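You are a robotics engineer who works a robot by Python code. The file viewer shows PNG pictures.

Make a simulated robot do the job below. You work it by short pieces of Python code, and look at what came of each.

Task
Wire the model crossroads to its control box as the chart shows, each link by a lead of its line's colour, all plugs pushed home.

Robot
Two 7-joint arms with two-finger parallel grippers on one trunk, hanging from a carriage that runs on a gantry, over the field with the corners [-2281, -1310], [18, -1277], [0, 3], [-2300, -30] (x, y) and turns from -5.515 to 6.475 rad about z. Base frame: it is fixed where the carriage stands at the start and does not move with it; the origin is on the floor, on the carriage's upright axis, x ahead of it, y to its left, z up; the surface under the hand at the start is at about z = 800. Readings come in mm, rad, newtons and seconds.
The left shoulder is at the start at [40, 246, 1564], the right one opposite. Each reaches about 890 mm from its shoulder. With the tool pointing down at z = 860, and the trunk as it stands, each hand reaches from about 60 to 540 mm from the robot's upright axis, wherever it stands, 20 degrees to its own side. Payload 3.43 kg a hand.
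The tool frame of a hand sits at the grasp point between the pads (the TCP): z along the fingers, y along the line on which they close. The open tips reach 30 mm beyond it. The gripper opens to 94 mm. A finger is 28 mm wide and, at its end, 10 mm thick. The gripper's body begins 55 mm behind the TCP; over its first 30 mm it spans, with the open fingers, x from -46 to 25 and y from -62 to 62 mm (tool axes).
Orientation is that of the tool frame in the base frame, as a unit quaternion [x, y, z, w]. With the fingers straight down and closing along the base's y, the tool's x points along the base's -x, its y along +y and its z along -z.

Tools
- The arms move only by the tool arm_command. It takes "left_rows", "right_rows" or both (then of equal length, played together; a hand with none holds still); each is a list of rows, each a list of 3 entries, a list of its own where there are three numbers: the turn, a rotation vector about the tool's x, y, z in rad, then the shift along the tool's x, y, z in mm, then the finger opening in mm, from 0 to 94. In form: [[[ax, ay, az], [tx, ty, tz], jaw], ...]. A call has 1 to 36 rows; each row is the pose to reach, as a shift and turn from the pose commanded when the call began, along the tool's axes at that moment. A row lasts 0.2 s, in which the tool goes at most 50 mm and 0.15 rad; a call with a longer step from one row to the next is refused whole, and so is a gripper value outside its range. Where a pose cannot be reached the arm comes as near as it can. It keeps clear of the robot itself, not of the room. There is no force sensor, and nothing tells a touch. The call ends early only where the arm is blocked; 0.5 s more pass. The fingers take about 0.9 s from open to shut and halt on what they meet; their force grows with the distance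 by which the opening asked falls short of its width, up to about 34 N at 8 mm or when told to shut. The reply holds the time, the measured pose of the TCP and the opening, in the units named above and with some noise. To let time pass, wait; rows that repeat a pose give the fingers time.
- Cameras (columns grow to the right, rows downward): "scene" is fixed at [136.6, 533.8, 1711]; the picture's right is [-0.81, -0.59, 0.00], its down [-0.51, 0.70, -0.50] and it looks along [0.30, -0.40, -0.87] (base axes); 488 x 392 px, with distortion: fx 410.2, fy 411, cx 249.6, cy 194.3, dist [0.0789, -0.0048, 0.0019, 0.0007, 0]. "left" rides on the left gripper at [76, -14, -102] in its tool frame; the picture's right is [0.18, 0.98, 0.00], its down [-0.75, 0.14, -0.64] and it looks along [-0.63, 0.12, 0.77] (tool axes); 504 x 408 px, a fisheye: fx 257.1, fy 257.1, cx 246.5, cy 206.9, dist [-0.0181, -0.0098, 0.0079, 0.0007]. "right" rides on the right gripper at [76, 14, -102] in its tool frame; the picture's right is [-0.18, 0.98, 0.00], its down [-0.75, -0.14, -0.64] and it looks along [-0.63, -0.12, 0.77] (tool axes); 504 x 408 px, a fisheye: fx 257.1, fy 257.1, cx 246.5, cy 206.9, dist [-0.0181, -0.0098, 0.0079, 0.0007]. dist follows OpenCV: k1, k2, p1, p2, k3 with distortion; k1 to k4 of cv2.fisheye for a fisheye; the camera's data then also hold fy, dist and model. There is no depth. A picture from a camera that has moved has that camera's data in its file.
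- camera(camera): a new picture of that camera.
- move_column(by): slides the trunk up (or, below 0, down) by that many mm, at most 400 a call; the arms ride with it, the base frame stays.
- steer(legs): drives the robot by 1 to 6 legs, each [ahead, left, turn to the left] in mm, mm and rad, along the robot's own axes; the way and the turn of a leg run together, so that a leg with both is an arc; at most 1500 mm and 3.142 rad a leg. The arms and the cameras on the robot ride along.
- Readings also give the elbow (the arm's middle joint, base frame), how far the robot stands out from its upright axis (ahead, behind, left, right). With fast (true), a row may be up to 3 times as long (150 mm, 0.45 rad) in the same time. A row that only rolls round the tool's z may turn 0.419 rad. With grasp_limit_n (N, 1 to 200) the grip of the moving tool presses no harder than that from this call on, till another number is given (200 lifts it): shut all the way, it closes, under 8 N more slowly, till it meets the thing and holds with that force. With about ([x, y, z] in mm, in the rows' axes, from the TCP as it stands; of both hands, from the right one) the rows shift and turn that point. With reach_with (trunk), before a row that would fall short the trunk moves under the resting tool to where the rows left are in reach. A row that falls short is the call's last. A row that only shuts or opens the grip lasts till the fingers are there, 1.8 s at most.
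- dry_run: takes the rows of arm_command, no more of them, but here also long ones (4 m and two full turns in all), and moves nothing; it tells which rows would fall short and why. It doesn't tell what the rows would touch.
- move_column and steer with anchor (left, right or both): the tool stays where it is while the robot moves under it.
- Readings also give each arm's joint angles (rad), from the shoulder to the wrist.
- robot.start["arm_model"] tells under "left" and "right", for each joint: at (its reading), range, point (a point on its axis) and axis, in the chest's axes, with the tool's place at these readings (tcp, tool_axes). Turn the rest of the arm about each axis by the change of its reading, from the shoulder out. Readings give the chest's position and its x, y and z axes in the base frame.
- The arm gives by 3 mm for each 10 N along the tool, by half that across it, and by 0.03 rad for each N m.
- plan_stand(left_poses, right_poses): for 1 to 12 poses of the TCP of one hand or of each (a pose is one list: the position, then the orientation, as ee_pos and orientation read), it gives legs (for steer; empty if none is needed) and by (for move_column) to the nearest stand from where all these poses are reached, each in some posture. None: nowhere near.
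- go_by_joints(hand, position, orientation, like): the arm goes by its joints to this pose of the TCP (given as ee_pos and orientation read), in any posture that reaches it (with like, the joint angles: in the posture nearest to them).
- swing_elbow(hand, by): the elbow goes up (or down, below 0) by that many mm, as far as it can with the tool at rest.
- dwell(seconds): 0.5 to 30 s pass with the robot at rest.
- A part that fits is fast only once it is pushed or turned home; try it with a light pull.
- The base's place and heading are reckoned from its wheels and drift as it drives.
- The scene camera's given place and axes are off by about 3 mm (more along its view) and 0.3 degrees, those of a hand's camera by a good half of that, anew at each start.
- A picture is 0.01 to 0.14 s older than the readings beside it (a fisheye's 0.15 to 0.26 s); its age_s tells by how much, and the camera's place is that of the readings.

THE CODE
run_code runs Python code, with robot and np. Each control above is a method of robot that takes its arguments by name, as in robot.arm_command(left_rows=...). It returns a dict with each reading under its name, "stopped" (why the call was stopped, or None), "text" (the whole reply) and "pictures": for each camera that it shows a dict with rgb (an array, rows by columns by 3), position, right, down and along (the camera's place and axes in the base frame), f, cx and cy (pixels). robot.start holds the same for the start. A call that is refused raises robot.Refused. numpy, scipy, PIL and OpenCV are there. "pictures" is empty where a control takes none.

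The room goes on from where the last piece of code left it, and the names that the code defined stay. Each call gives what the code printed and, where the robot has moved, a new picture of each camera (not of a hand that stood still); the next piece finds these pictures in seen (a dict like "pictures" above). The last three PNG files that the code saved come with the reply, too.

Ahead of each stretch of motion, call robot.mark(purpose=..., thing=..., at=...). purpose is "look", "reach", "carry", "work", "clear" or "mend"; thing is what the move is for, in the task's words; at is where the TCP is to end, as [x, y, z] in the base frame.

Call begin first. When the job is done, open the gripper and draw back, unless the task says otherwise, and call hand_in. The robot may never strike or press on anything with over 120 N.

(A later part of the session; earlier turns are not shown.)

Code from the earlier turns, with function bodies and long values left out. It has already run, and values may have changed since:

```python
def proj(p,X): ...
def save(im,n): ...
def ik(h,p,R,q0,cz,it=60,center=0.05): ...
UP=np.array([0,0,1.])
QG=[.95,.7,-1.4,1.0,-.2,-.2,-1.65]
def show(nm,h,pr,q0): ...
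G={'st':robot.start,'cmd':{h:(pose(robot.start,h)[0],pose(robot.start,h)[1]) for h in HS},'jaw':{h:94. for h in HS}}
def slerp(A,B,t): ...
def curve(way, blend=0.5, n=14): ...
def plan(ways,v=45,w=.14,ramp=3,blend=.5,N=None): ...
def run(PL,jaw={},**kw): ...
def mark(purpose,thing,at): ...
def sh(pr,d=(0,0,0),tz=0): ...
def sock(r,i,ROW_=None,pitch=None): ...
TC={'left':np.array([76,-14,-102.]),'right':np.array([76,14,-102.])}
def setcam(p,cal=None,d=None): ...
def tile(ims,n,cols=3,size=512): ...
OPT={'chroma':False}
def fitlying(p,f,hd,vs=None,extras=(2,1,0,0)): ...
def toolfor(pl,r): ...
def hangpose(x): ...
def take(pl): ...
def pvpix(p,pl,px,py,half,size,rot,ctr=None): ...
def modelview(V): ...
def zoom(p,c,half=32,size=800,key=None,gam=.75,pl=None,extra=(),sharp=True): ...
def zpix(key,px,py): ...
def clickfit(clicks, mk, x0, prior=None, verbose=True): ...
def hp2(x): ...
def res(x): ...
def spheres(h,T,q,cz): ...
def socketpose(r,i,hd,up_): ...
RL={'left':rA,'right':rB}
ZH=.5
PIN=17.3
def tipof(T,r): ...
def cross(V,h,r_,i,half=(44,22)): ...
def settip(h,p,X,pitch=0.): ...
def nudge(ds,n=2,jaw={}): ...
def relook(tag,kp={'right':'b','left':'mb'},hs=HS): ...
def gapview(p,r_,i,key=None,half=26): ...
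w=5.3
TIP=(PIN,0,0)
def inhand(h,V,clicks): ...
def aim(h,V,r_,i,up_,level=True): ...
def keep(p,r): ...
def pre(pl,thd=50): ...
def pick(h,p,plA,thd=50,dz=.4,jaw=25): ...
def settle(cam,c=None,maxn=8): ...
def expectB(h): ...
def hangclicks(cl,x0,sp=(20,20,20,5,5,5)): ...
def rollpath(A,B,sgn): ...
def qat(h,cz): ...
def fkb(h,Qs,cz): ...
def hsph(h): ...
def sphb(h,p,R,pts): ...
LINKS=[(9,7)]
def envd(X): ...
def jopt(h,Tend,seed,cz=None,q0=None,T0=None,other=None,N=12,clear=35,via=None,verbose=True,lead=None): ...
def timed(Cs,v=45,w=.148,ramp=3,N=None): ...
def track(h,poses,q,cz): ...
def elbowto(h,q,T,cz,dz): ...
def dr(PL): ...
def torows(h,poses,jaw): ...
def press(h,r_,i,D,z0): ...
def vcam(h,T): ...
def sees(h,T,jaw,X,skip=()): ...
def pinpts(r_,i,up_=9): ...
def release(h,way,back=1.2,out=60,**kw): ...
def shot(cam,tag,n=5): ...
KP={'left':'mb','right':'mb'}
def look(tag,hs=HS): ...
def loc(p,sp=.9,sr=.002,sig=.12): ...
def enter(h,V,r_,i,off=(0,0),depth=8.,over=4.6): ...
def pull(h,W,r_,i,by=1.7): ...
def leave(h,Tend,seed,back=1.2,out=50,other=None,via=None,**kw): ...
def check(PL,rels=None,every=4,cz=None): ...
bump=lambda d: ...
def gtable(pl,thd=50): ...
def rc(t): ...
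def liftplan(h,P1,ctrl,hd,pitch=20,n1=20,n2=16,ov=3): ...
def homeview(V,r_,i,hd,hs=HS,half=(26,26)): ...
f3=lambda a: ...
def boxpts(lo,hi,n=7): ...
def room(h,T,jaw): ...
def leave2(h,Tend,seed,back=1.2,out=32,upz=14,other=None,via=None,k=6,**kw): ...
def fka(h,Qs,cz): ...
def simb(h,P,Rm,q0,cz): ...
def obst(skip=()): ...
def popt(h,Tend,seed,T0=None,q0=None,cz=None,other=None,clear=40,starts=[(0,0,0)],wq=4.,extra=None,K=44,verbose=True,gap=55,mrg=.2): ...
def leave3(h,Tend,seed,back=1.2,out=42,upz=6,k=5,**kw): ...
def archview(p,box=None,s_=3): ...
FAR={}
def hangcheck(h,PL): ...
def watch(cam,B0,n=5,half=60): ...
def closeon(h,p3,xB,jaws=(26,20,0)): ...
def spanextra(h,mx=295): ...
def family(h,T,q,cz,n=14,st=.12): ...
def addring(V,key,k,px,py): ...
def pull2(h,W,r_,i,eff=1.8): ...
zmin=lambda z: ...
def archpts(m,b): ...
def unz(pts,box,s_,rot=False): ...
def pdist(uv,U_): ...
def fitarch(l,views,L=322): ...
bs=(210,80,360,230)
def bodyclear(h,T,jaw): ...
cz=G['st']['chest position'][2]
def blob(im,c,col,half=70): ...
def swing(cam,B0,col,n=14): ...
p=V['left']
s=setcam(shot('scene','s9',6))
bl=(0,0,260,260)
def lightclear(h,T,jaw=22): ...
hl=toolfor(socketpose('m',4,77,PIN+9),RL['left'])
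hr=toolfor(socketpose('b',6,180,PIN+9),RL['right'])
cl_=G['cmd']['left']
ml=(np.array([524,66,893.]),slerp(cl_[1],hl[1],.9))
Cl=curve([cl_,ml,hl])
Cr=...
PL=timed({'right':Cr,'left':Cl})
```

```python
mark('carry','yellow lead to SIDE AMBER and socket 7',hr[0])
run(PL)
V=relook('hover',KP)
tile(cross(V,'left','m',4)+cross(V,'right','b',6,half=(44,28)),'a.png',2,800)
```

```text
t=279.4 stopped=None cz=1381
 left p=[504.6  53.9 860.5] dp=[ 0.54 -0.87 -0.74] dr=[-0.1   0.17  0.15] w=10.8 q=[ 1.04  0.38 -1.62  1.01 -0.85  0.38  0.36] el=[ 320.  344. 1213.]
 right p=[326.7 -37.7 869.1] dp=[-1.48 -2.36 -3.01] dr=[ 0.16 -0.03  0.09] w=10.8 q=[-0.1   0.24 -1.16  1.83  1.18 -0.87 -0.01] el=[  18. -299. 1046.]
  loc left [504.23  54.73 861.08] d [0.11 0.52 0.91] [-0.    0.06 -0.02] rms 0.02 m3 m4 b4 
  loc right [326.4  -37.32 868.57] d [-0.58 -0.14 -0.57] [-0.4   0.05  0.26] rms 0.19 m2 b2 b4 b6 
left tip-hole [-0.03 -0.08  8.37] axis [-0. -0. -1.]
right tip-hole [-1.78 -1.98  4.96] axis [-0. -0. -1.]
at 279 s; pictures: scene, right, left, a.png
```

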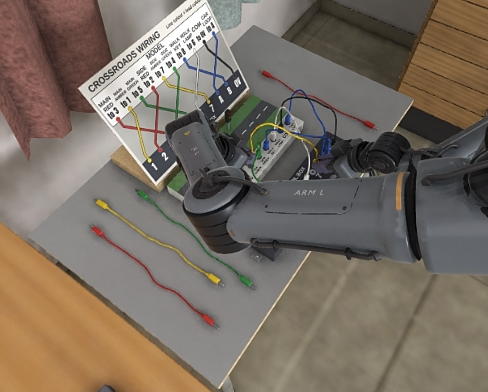

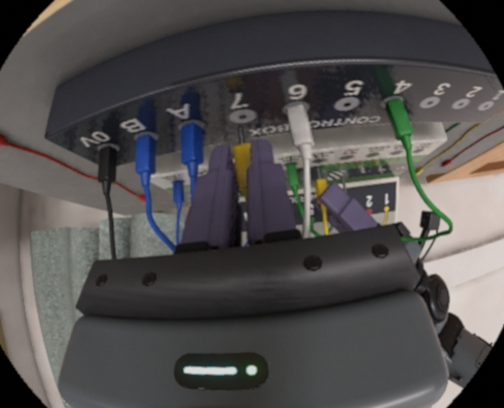

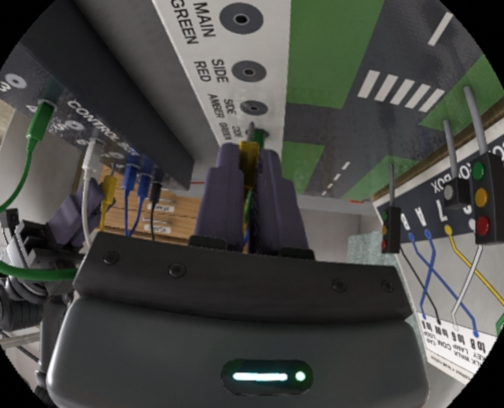

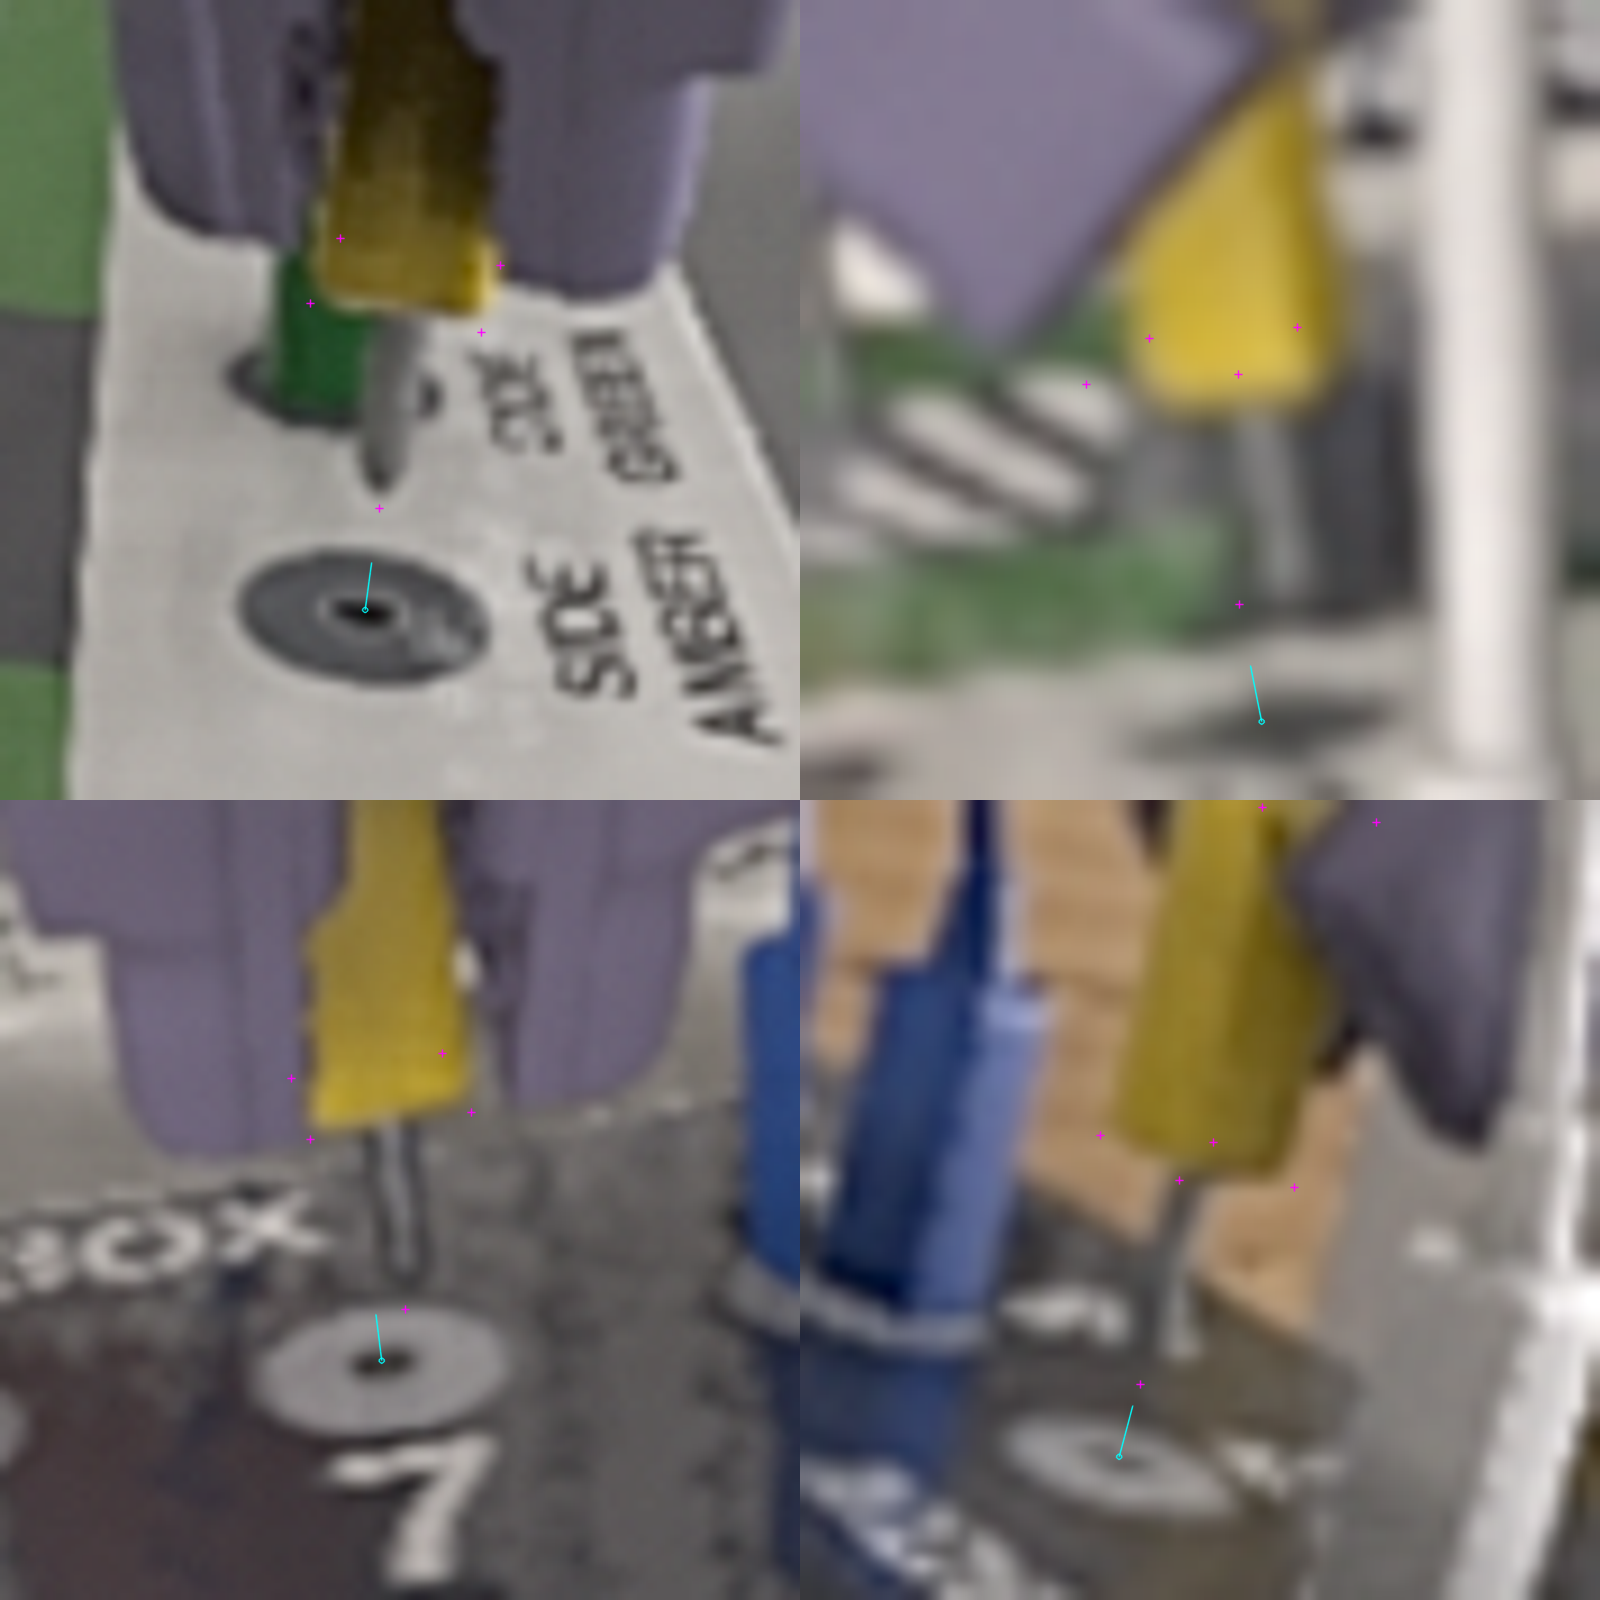

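```python
addring(V,('left','right'),('m',4),1268,727)
inhand('left',V,[('left',379,496,TIP),('left',317,295,(0,-w,w)),('left',483,319,(0,w,w)),('right',1295,625,TIP),('right',1143,417,(0,w,w)),('right',1298,407,(0,w,-w)),('right',1348,362,(0,-w,-w)),('right',1272,500,(8,0,0))])
inhand('right',V,[('right',408,1293,TIP),('right',312,1132,(0,-w,w)),('right',470,1102,(0,w,w)),('left',1107,1133,(0,w,-w)),('left',1184,1176,(0,-w,-w)),('left',1288,1180,(0,-w,w)),('left',1150,1375,TIP)])
Tl=aim('left',V,'m',4,3,level=False); Tr=aim('right',V,'b',6,3,level=False)
mark('work','yellow plugs into SIDE AMBER and socket 7',Tr[0]-UP*20)
run(plan({'left':[Tl],'right':[Tr]},v=6,w=.03,ramp=1.5))
V=relook('near',KP)
tile(cross(V,'left','m',4)+cross(V,'right','b',6,half=(44,28)),'a.png',2,800)
```

```text
d [-0.62 -0.05 -0.45] [-0.5   0.01  0.3 ] [0.02 0.1  0.12 0.07 0.25]
 clicks [-2.04  0.12  3.71  0.14 -1.5  -0.5 ] sd [0.21 0.23 0.33 1.61 1.55 0.84] 
  res [-0.2 -0.7 -0.4 -0.1  0.3 -0.6  0.1  0.1 -0.4  0.9 -0.   0.6 -0.3  0.7  0.   0.5]
left front [ 8.2   0.12 42.13] tip [19.66  0.28 55.09] angle 41.5
 clicks [-0.31 -0.04 -0.36 -0.59 -0.86  0.5 ] sd [0.23 0.18 0.28 1.54 1.67 0.74] 
  res [ 0.1 -1.3 -0.1  0.1  0.2 -0.1  0.1  0.3  0.1  0.2 -0.3  0.2  0.4 -0.1]
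right front [ 3.98 -0.04 44.1 ] tip [15.34 -0.1  57.15] angle 41.1
left move [ 0.55  3.55 -3.85] [0. 0. 0.]
right move [ 2.03  2.16 -2.58] [0. 0. 0.]
t=280.1 stopped=None cz=1381
 left p=[504.9  56.8 858.1] dp=[ 0.29 -1.51  0.72] dr=[-0.1   0.17  0.15] w=10.8 q=[ 1.04  0.38 -1.62  1.   -0.85  0.39  0.36] el=[ 317.  342. 1216.]
 right p=[328.8 -34.9 867.1] dp=[-1.41 -1.72 -2.43] dr=[ 0.16 -0.14  0.09] w=10.7 q=[-0.1   0.23 -1.16  1.82  1.17 -0.86  0.  ] el=[  18. -297. 1044.]
  loc left [504.13  57.55 858.  ] d [-0.7   0.24  0.1 ] [-0.01  0.01 -0.07] rms 0.03 m2 m3 m4 
  loc right [327.91 -35.22 866.45] d [-1.45 -0.49 -0.06] [ 0.   -0.01 -0.  ] rms 0.04 m2 b0 b1 b2 b4 b6 
left tip-hole [-0.58 -0.85  3.81] axis [ 0.01  0.02 -1.  ]
right tip-hole [-0.37  0.19  3.39] axis [-0.01 -0.01 -1.  ]
at 280 s; pictures: scene, left, a.png
```

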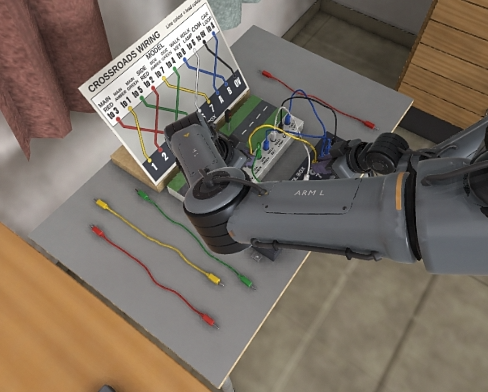

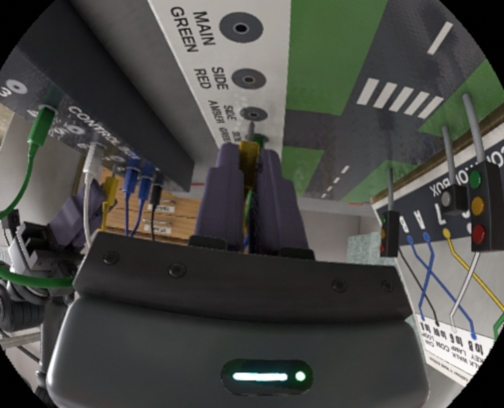

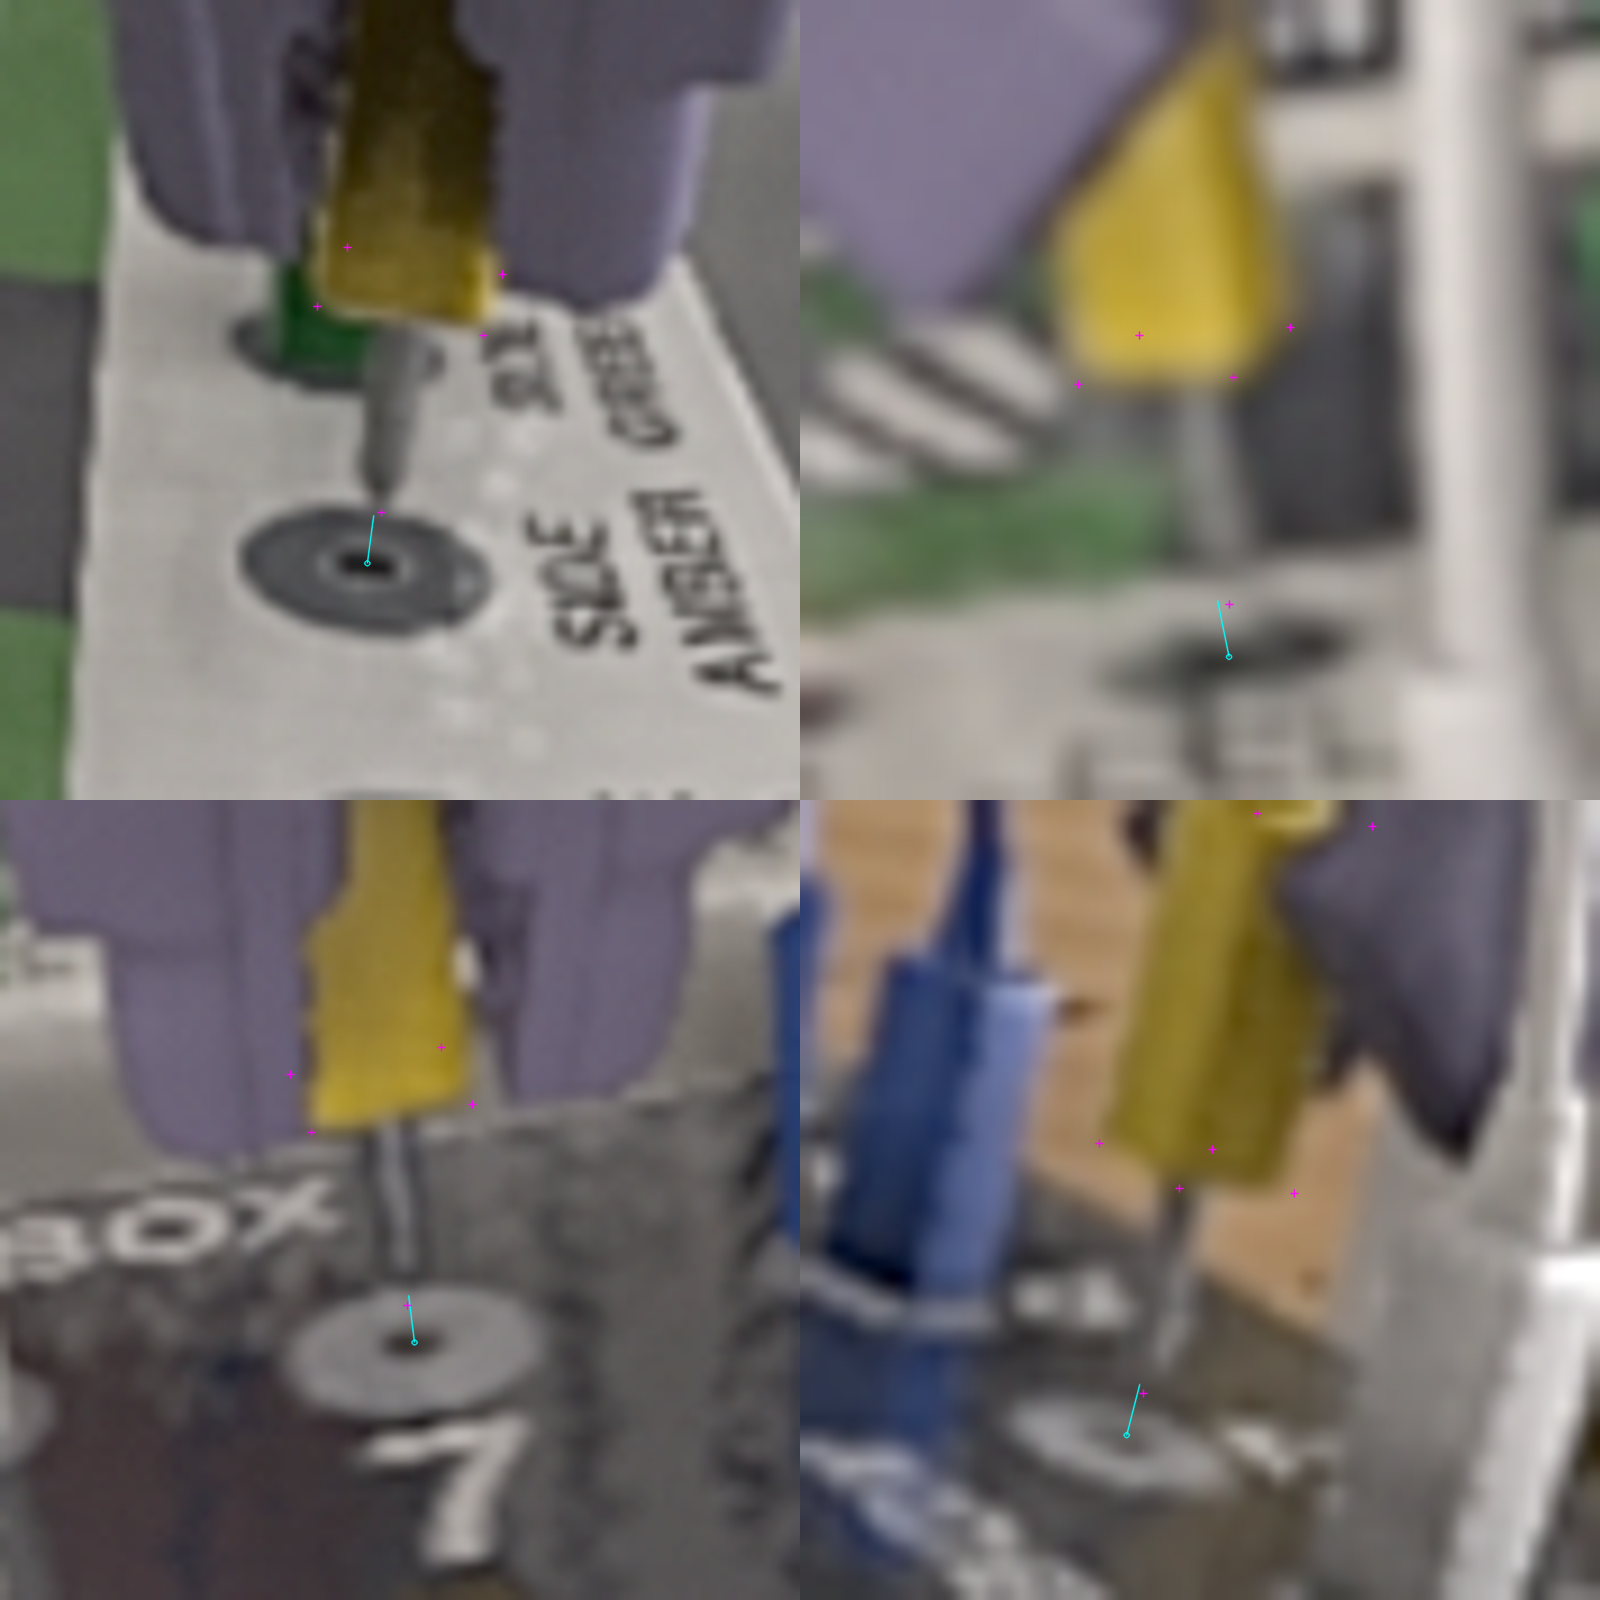

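```python
Wr=enter('right',V,'b',6,off=(0,0),over=5.6)
if Wr:
    tile(homeview(Wr,'b',6,180,half=(26,34)),'b.png',2,600)
    if tipof(Wr['right']['T'],RL['right'])[2]-sock('b',6)[2]-ZH<-15.8:
        base=G['z0']; print('baseline',base)
        U=pull2('right',Wr,'b',6,eff=1.8-min(0,base)*.7)
        V=U; tile(cross(V,'left','m',4),'c.png',2,600)
```

```text
t=281.2 stopped=None cz=1381
 left p=[504.6  56.6 858. ] dp=[-0.01 -1.71  0.62] dr=[-0.1   0.17  0.15] w=10.8 q=[ 1.04  0.38 -1.62  1.   -0.85  0.39  0.36] el=[ 317.  342. 1216.]
 right p=[327.8 -35.4 857.7] dp=[-2.78 -2.03 -0.44] dr=[ 0.08 -0.14  0.3 ] w=10.7 q=[-0.11  0.23 -1.16  1.79  1.13 -0.85  0.04] el=[  18. -298. 1044.]
lag after entering 2.6
t=282.4 stopped=None cz=1381
 left p=[502.7  57.4 856.1] dp=[-1.91 -0.91 -1.28] dr=[-0.1   0.17  0.15] w=10.8 q=[ 1.04  0.38 -1.62  1.   -0.85  0.39  0.36] el=[ 317.  342. 1216.]
 right p=[328.9 -35.8 846.1] dp=[-1.68 -2.43  2.76] dr=[ 0.27 -0.54  0.13] w=10.7 q=[-0.11  0.24 -1.15  1.76  1.09 -0.82  0.1 ] el=[  15. -296. 1047.]
  loc left [504.25  58.07 857.19] d [1.34 0.44 0.42] [ 0.    0.07 -0.04] rms 0.08 m2 m3 m4 b2 b4 
  loc right [328.74 -35.2  847.29] d [-0.    0.19  1.75] [-0.1  -0.01  0.09] rms 0.08 b1 b2 b4 
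pressed: tip [  0.76   0.33 -15.63] give 5.5
at 282 s; pictures: scene, right, b.png
```

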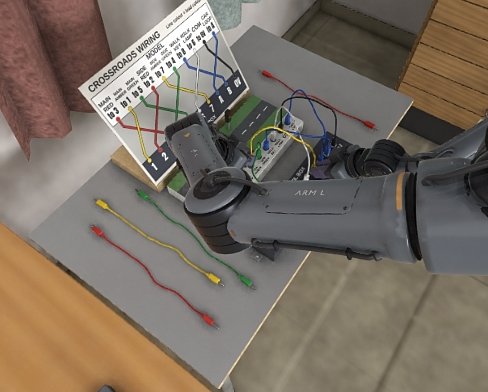

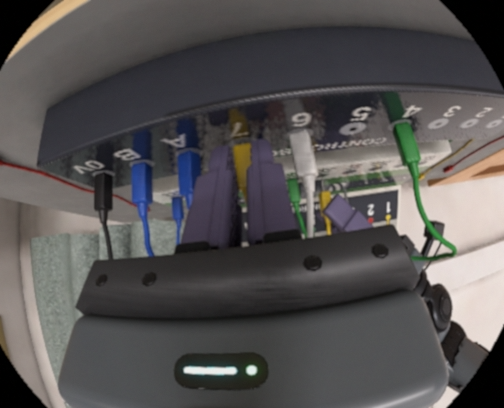

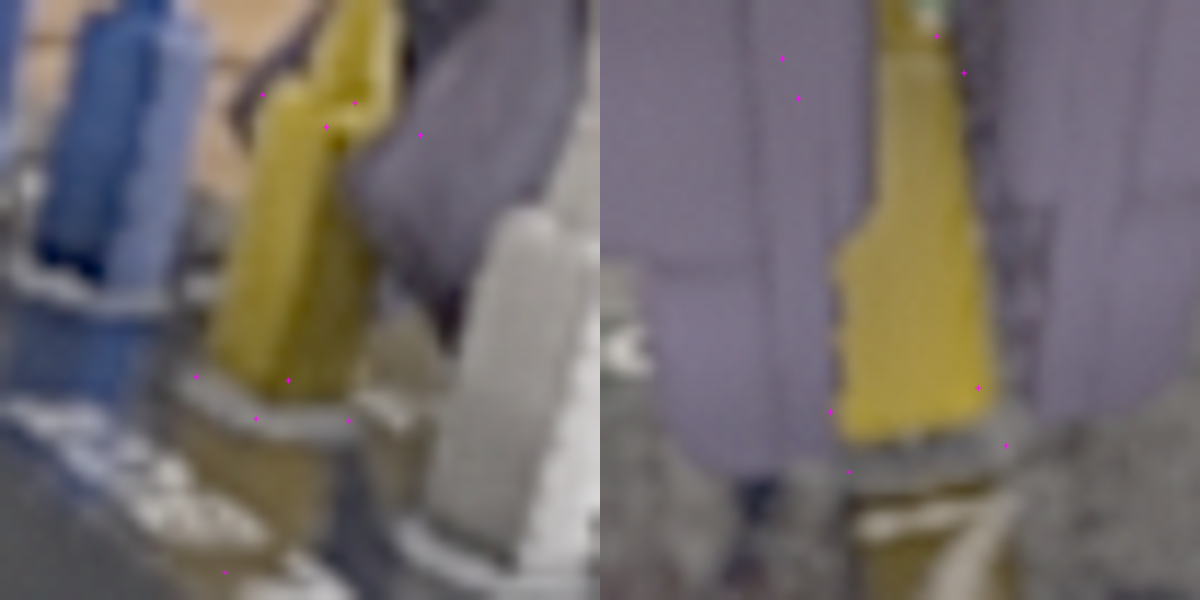

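```python
Wr2=press('right','b',6,3.0,G['z0'])
tile(homeview(Wr2,'b',6,180,half=(26,34)),'b.png',2,600)
```

```text
t=283.4 stopped=None cz=1381
 left p=[502.8  57.1 856.1] dp=[-1.81 -1.21 -1.28] dr=[-0.1   0.17  0.15] w=10.8 q=[ 1.04  0.38 -1.62  1.   -0.85  0.39  0.35] el=[ 317.  342. 1216.]
 right p=[328.8 -35.8 845.8] dp=[-1.78 -2.43  5.46] dr=[ 0.34 -0.86 -0.09] w=10.7 q=[-0.11  0.24 -1.15  1.75  1.09 -0.81  0.1 ] el=[  13. -298. 1043.]
  loc left [504.01  57.8  857.02] d [1.04 0.47 0.28] [ 0.02  0.07 -0.05] rms 0.10 m2 m3 m4 b2 b4 
  loc right [328.32 -35.21 844.99] d [-0.26  0.07 -0.47] [-0.02  0.01  0.01] rms 0.01 b2 
pressed: tip [  0.55   0.27 -17.83] give 8.3
at 283 s; pictures: scene, b.png
```

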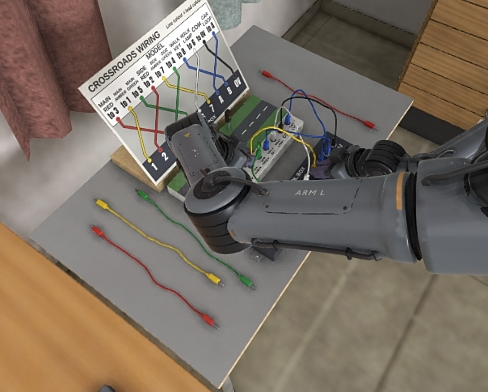

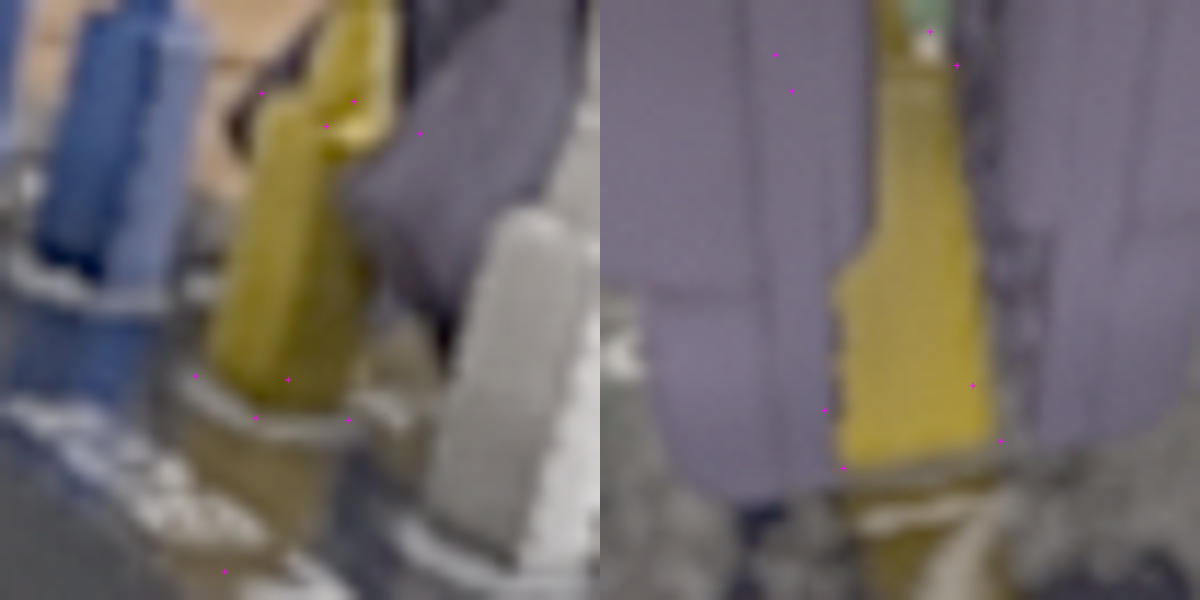

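```python
U=pull2('right',Wr2,'b',6,eff=3.0)
V=U; tile(cross(V,'left','m',4),'c.png',2,600)
```

```text
t=284.3 stopped=None cz=1381
 left p=[503.8  57.2 857.4] dp=[-0.81 -1.11  0.02] dr=[-0.1   0.17  0.15] w=10.8 q=[ 1.04  0.38 -1.62  1.   -0.85  0.39  0.36] el=[ 317.  342. 1216.]
 right p=[329.5 -36.3 845.8] dp=[-1.08 -2.93 -3.  ] dr=[0.15 0.08 0.45] w=10.7 q=[-0.11  0.24 -1.14  1.76  1.08 -0.84  0.09] el=[  20. -297. 1044.]
  loc left [504.62  58.41 857.48] d [ 1.22  0.33 -0.22] [-0.    0.03 -0.01] rms 0.09 m2 m3 m4 b2 b4 
  loc right [329.63 -35.35 845.45] d [ 0.44  0.7  -0.05] [ 0.04 -0.   -0.06] rms 0.04 b1 b2 b4 
rose by [ 1.32 -0.14  0.46] reading 0.0 lag -3.0
left tip-hole [-0.17  0.08  3.28] axis [ 0.01  0.02 -1.  ]
at 284 s; pictures: scene, a.png, c.png
```

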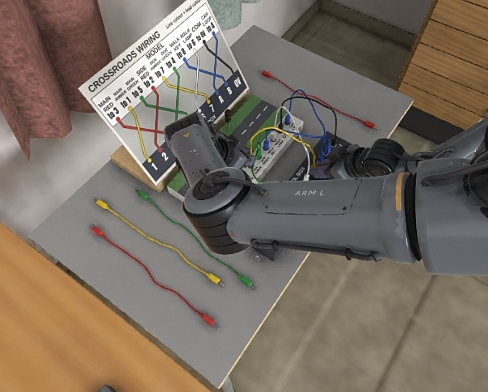

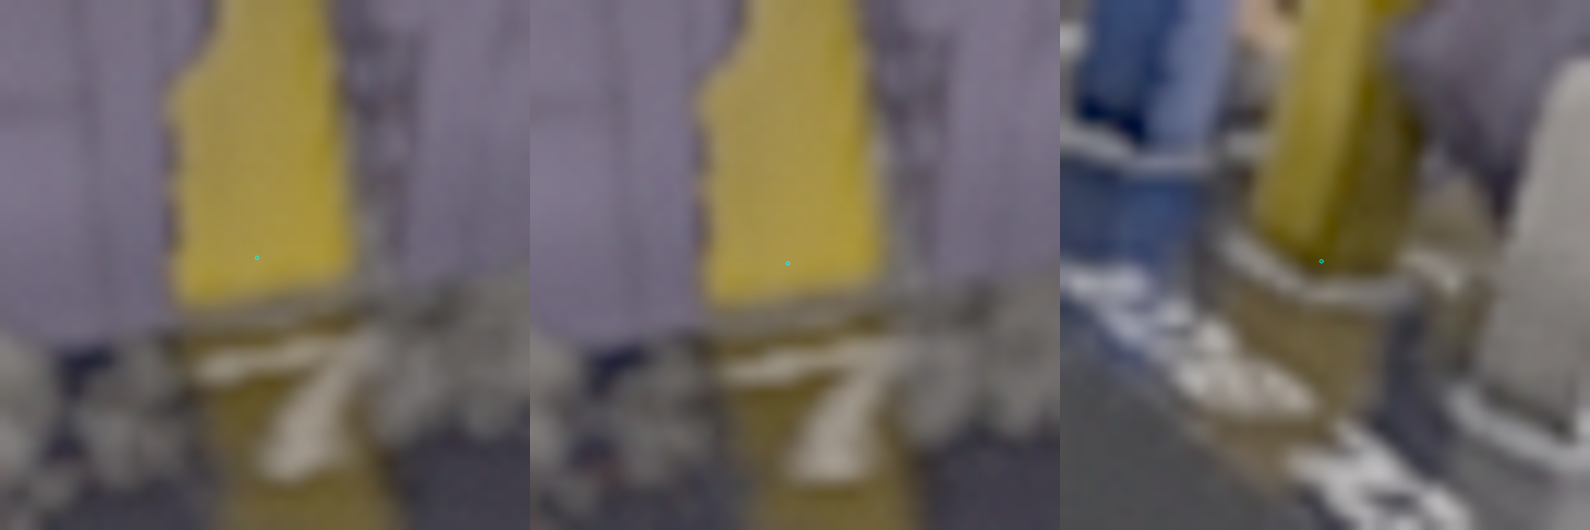

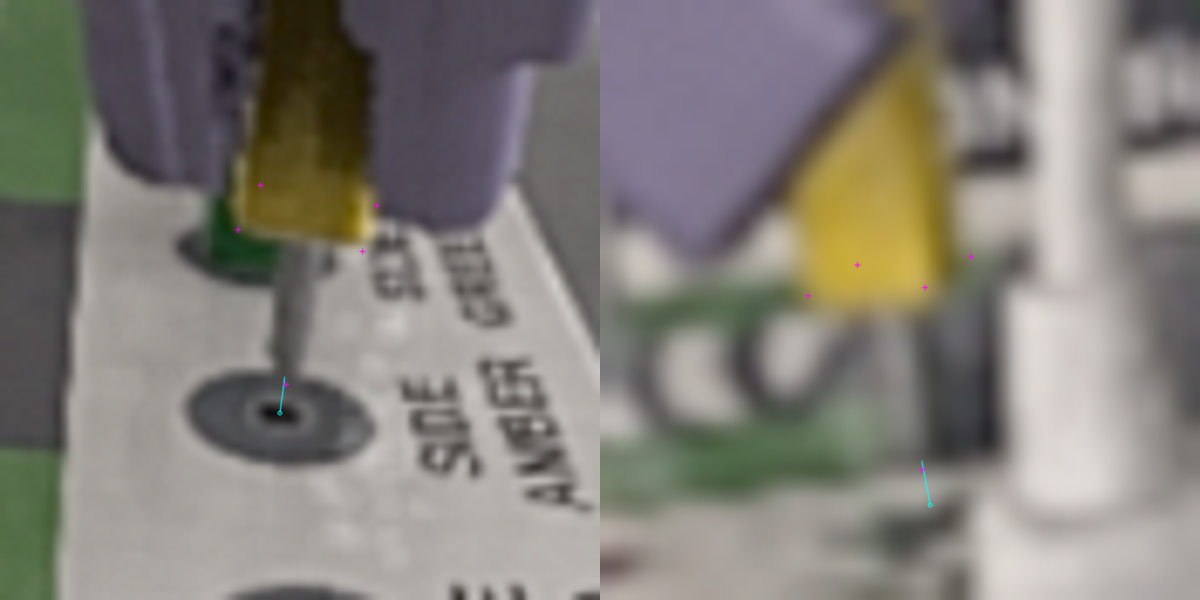

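```python
mark('work','yellow plug into SIDE AMBER',G['cmd']['left'][0]-UP*20)
W=enter('left',V,'m',4,off=(0,0),over=6.)
if W:
    tile(homeview(W,'m',4,77,half=(34,22)),'b.png',2,600)
```

```text
t=285.4 stopped=None cz=1381
 left p=[504.6  57.9 847.8] dp=[-0.18 -0.34  1.69] dr=[-0.26  0.37  0.17] w=10.8 q=[ 1.03  0.35 -1.64  0.94 -0.84  0.41  0.34] el=[ 319.  332. 1206.]
 right p=[329.6 -36.2 845.8] dp=[-0.98 -2.83 -3.  ] dr=[0.08 0.33 0.3 ] w=10.7 q=[-0.11  0.23 -1.14  1.76  1.09 -0.84  0.08] el=[  17. -297. 1044.]
lag after entering 1.5
t=286.6 stopped=None cz=1380
 left p=[504.6  57.7 837.3] dp=[-0.18 -0.54  6.39] dr=[-0.69  0.72 -0.21] w=10.8 q=[ 1.02  0.32 -1.66  0.87 -0.83  0.45  0.31] el=[ 320.  323. 1205.]
 right p=[329.6 -36.2 845.8] dp=[-0.98 -2.83 -3.  ] dr=[-0.03  0.23  0.26] w=10.7 q=[-0.11  0.23 -1.14  1.76  1.09 -0.84  0.08] el=[  17. -297. 1044.]
  loc left [505.15  58.54 836.37] d [ 0.84  0.43 -0.67] [ 0.01 -0.01  0.03] rms 0.03 m2 m3 
  loc right [329.15 -35.51 845.82] d [-0.47  0.11  0.15] [-0.01  0.    0.02] rms 0.04 b1 b2 b4 
pressed: tip [ -0.    -0.35 -17.6 ] give 6.1
at 287 s; pictures: scene, left, b.png
```

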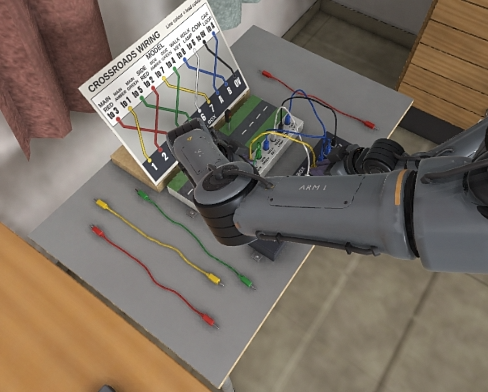

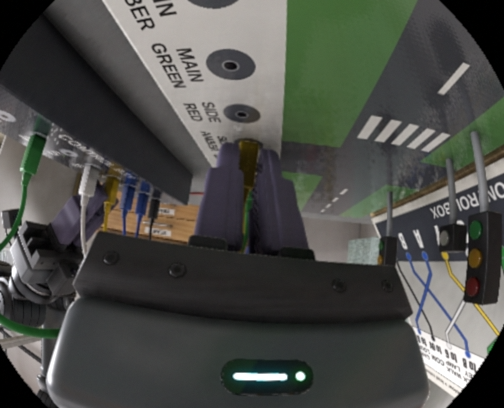

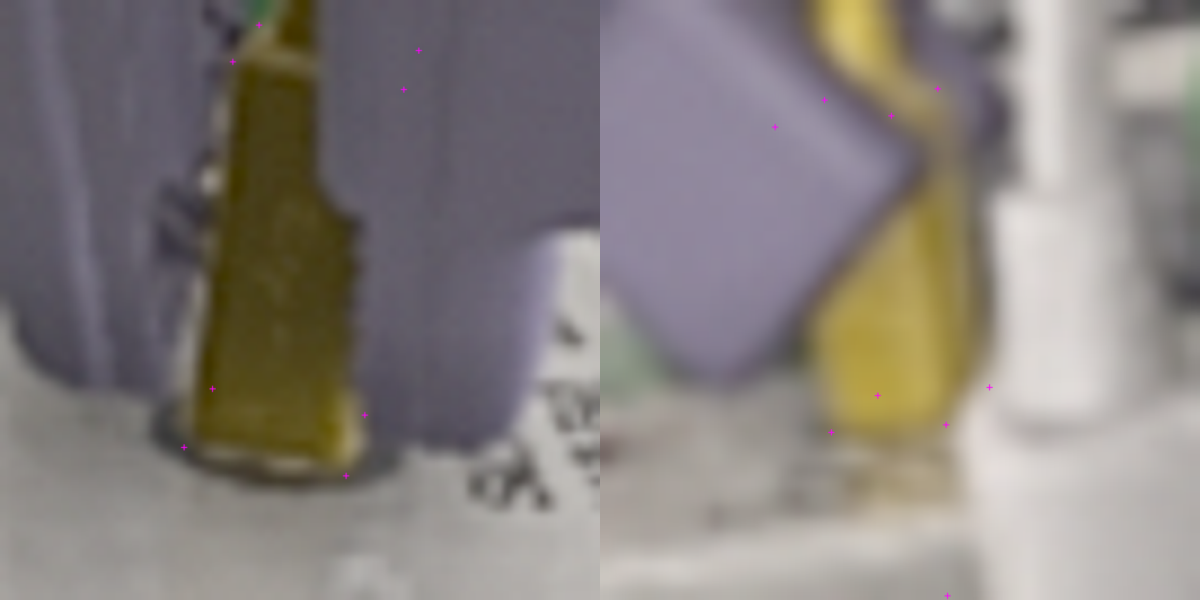

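```python
U=pull2('left',W,'m',4,eff=1.6)
LINKS.append((4,6))
s=setcam(shot('scene','s10',6)); save(archview(s,bs,7),'b.png')
```

```text
t=287.4 stopped=None cz=1381
 left p=[505.4  57.  837. ] dp=[ 0.62 -1.24 -1.9 ] dr=[ 0.18  0.35 -0.01] w=10.8 q=[ 1.02  0.33 -1.65  0.9  -0.83  0.42  0.32] el=[ 320.  328. 1206.]
 right p=[329.6 -36.2 845.8] dp=[-0.98 -2.83 -3.  ] dr=[-0.07  0.23  0.37] w=10.7 q=[-0.11  0.23 -1.14  1.76  1.09 -0.84  0.08] el=[  17. -297. 1044.]
  loc left [505.14  58.68 836.8 ] d [ 0.59  1.17 -0.01] [-0.05 -0.01 -0.08] rms 0.08 m2 m3 
  loc right [329.24 -35.49 845.75] d [-0.33  0.14  0.08] [-0.02  0.    0.02] rms 0.04 b1 b2 b4 
rose by [-0.01  0.14  0.43] reading -0.3 lag -1.9
at 287 s; pictures: scene, a.png, b.png
```

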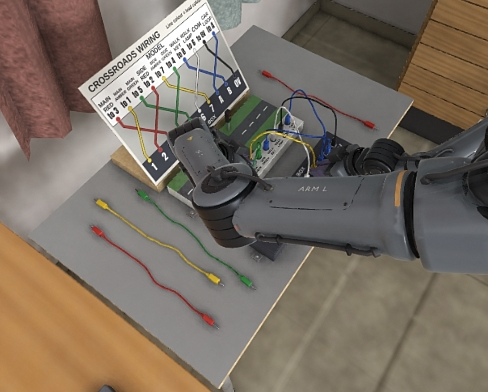

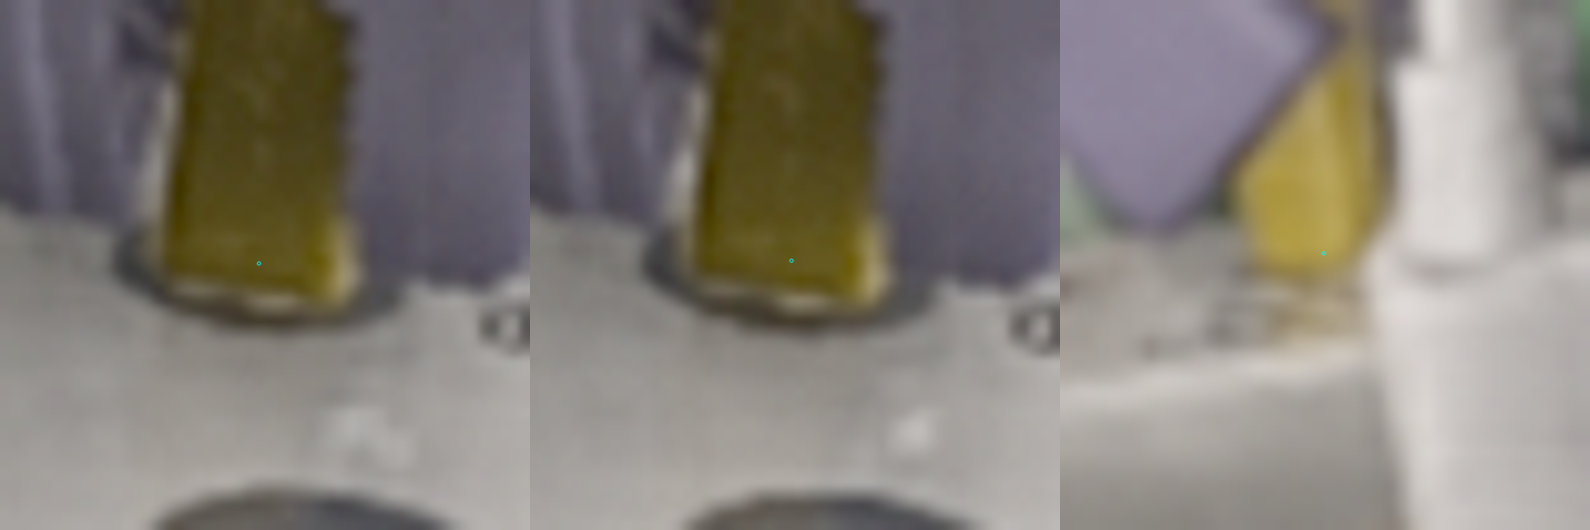

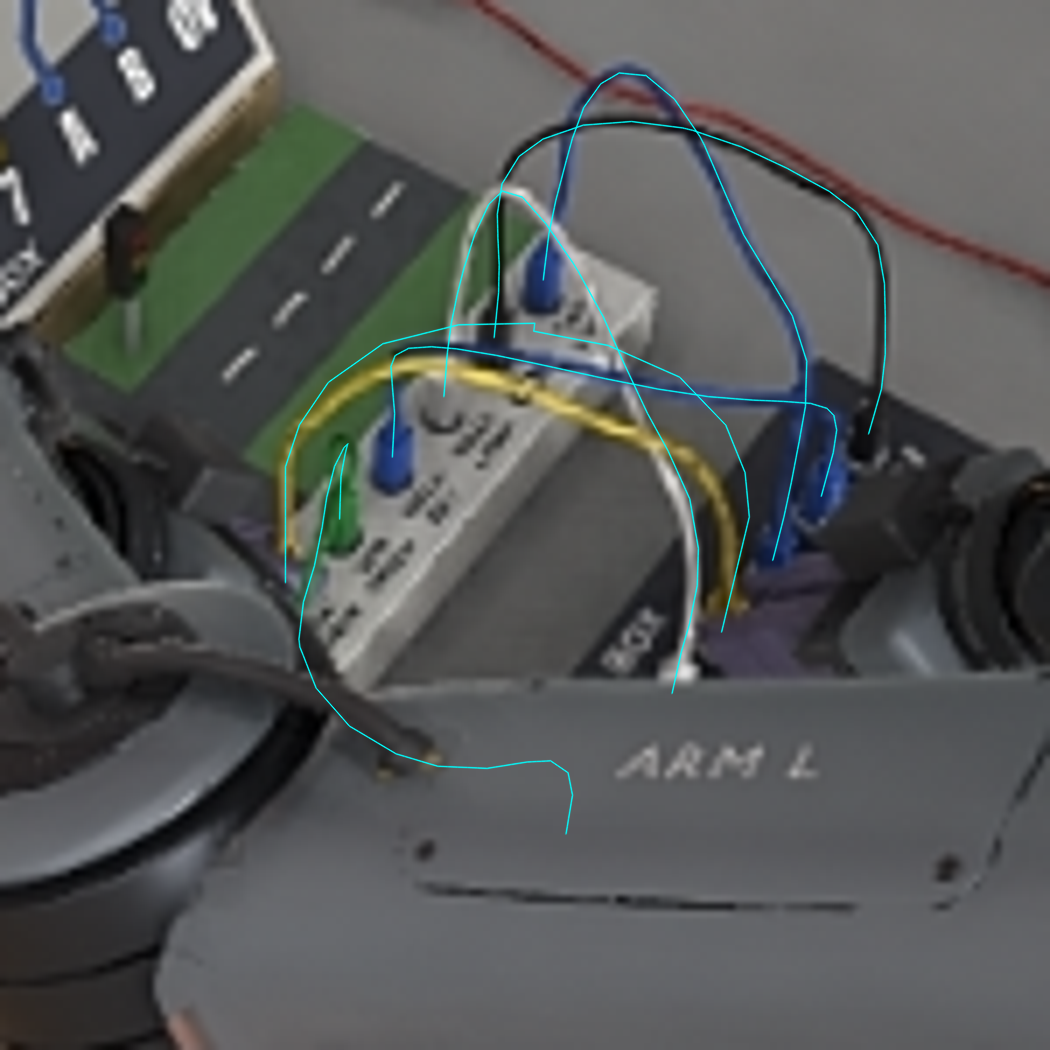

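```python
OPT['col']='red'; plA=FAR['Rred']; cz=G['st']['chest position'][2]
x,plA=fitlying(s,plA[0][:2],1,extras=(2,1,0)) if False else (None,plA)
Tr=pre(plA,50); qE=show('pre','right',Tr,QG); show('grip','right',gtable(plA,50),qE)
Wl=sh(take(hangpose(np.array([549,80,888,0,0,120.]))),tz=-65)
cl0=G['cmd']['left']; cl1=sh(cl0,(0,0,-1.5)); Cl=curve([cl1,sh(cl1,(10,0,2),-50),Wl])
c0,Cr=leave3('right',Tr,qE,other=Cl,starts=[(-60,-60,110),(-100,-150,30)],clear=45,back=1.8,out=45)
PL=timed({'right':Cr,'left':Cl}); PL={'right':[c0,c0]+PL['right'],'left':[cl1]*2+PL['left']}
check(PL,every=3); print(dr(PL))
print([min(lightclear('left',T_)) for T_ in PL['left']]); print([bodyclear('left',T_,22)['fingers'] for T_ in PL['left']]); print([min(bodyclear('right',T_,21).values()) for T_ in PL['right']])
```

```text
pre                    right [ 0.71  0.68 -1.42  1.18  0.07 -0.47 -1.73] err 0.0 margin 1.09 [ 228. -436. 1170.] [ 631. -293.  835.]
grip                   right [ 0.72  0.49 -1.43  0.82  0.09 -0.3  -1.73] err 0.0 margin 0.79 [ 250. -379. 1149.] [ 658. -292.  791.]
start (-60, -60, 110) cost 9.0 rows 25 short 1 other 165 margin 0.16 mid [ 344. -219.  929.] q [ 0.73  0.69 -1.44  1.18  0.07 -0.47 -1.72]
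start (-100, -150, 30) cost 8.4 rows 25 short 0 other 165 margin 0.16 mid [ 365. -232.  890.] q [ 0.73  0.69 -1.44  1.18  0.07 -0.47 -1.72]
0  | [331. -33. 847.] [-0.1  0.2 -1.1  1.8  1.1 -0.8  0.1] | [505.  58. 837.] [ 1.   0.3 -1.6  0.9 -0.8  0.4  0.3]
3  | [312. -33. 873.] [-0.1  0.2 -1.2  1.8  1.2 -0.8 -0.1] | [507.  63. 843.] [ 1.   0.3 -1.6  0.9 -0.8  0.4  0.3]
6  | [279. -91. 904.] [-0.2  0.5 -1.3  2.1  1.3 -0.8 -0.3] | [517.  81. 868.] [ 1.1  0.4 -1.6  1.  -0.9  0.4  0.3]
9  | [ 273. -150.  913.] [-0.1  0.7 -1.3  2.2  1.2 -0.8 -0.5] | [520.  92. 886.] [ 1.   0.5 -1.6  1.1 -0.9  0.3  0.4]
12  | [ 298. -194.  908.] [-0.1  0.9 -1.3  2.2  1.  -0.9 -0.7] | [521.  99. 901.] [ 1.   0.6 -1.5  1.2 -0.8  0.3  0.5]
15  | [ 344. -223.  895.] [ 0.1  0.9 -1.3  2.1  0.9 -0.9 -0.8] | [521. 106. 915.] [ 1.   0.6 -1.4  1.3 -0.8  0.2  0.6]
18  | [ 399. -243.  883.] [ 0.2  0.9 -1.3  2.   0.7 -0.9 -1. ] | [521. 111. 928.] [ 1.   0.7 -1.4  1.4 -0.8  0.1  0.7]
21  | [ 461. -259.  872.] [ 0.3  0.9 -1.3  1.8  0.5 -0.8 -1.2] | [520. 117. 941.] [ 1.   0.7 -1.4  1.5 -0.8  0.   0.8]
24  | [ 527. -272.  859.] [ 0.5  0.9 -1.3  1.6  0.3 -0.7 -1.4] | [520. 122. 954.] [ 0.9  0.8 -1.3  1.6 -0.7 -0.1  0.9]
27  | [ 594. -284.  843.] [ 0.6  0.8 -1.4  1.4  0.1 -0.6 -1.6] | [520. 128. 967.] [ 0.9  0.8 -1.3  1.7 -0.7 -0.1  1. ]
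30  | [ 631. -293.  835.] [ 0.7  0.7 -1.5  1.2  0.1 -0.5 -1.7] | [520. 131. 974.] [ 0.9  0.8 -1.3  1.7 -0.7 -0.2  1.1]
right err 0 margin 0.16 clear [-17 -17 -12   7  25  35  40  47  52  52  52  49  47  47  49  55  59  53  48  47  50  57  63  59  57  57  56  50  45  43  42]
left err 0 margin 0.60 clear [-17 -17 -16 -11  -3   6  11  14  19  23  25  27  29  32  35  38  41  43  45  46  48  51  53  56  58  61  63  66  69  71  71]
rows 31 gap 137
every row is in reach
[24, 24, 23, 22, 20, 20, 25, 33, 40, 47, 55, 61, 68, 75, 81, 87, 93, 99, 105, 111, 117, 123, 128, 134, 140, 146, 152, 157, 163, 166, 167]
[11, 11, 11, 9, 8, 16, 17, 20, 24, 29, 29, 30, 32, 34, 35, 36, 38, 40, 43, 46, 48, 49, 51, 53, 55, 57, 59, 62, 65, 67, 67]
[8, 8, 8, 16, 31, 35, 43, 54, 58, 57, 56, 55, 54, 54, 58, 63, 56, 47, 43, 43, 44, 48, 52, 54, 51, 54, 61, 70, 82, 91, 93]
at 287 s; pictures: scene
```

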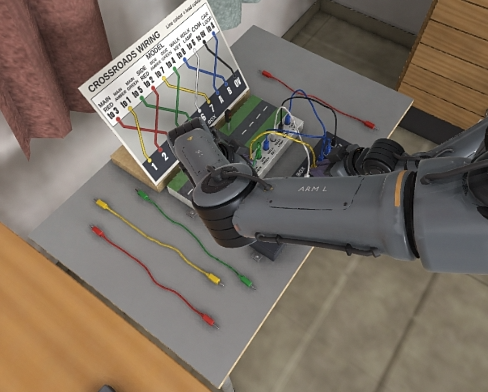

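```python
mark('reach','red lead (right side)',Tr[0])
run(PL,{'right':[21]*8+[24],'left':[22]*12+[26,30,35,40,44]})
p=setcam(shot('right','red pre'))
x,plA=fitlying(p,plA[0][:2],1,extras=(2.5,1.5,.7,0,0))
tile([zoom(p,proj(p,plA[0]-plA[1][:,0]*8)[0],45,800,key='l',pl=plA)],'a.png',1,800)
```

```text
t=294.0 stopped=None cz=1381
 left p=[520.4 129.5 974. ] dp=[ 0.72 -1.28  0.19] dr=[ 0.07 -0.18 -0.1 ] w=44.1 q=[ 0.92  0.85 -1.31  1.73 -0.7  -0.18  1.08] el=[ 240.  480. 1234.]
 right p=[ 632.6 -291.7  834.7] dp=[ 1.78  0.97 -0.36] dr=[-0.02 -0.16 -0.  ] w=23.6 q=[ 0.66  0.67 -1.32  1.17  0.06 -0.46 -1.8 ] el=[ 222. -432. 1162.]
 fit [ 694.77 -291.88    1.95] sd [0.08 0.07 0.23] res ['6.1'] last 0.0
at 294 s; pictures: scene, right, left, a.png
```

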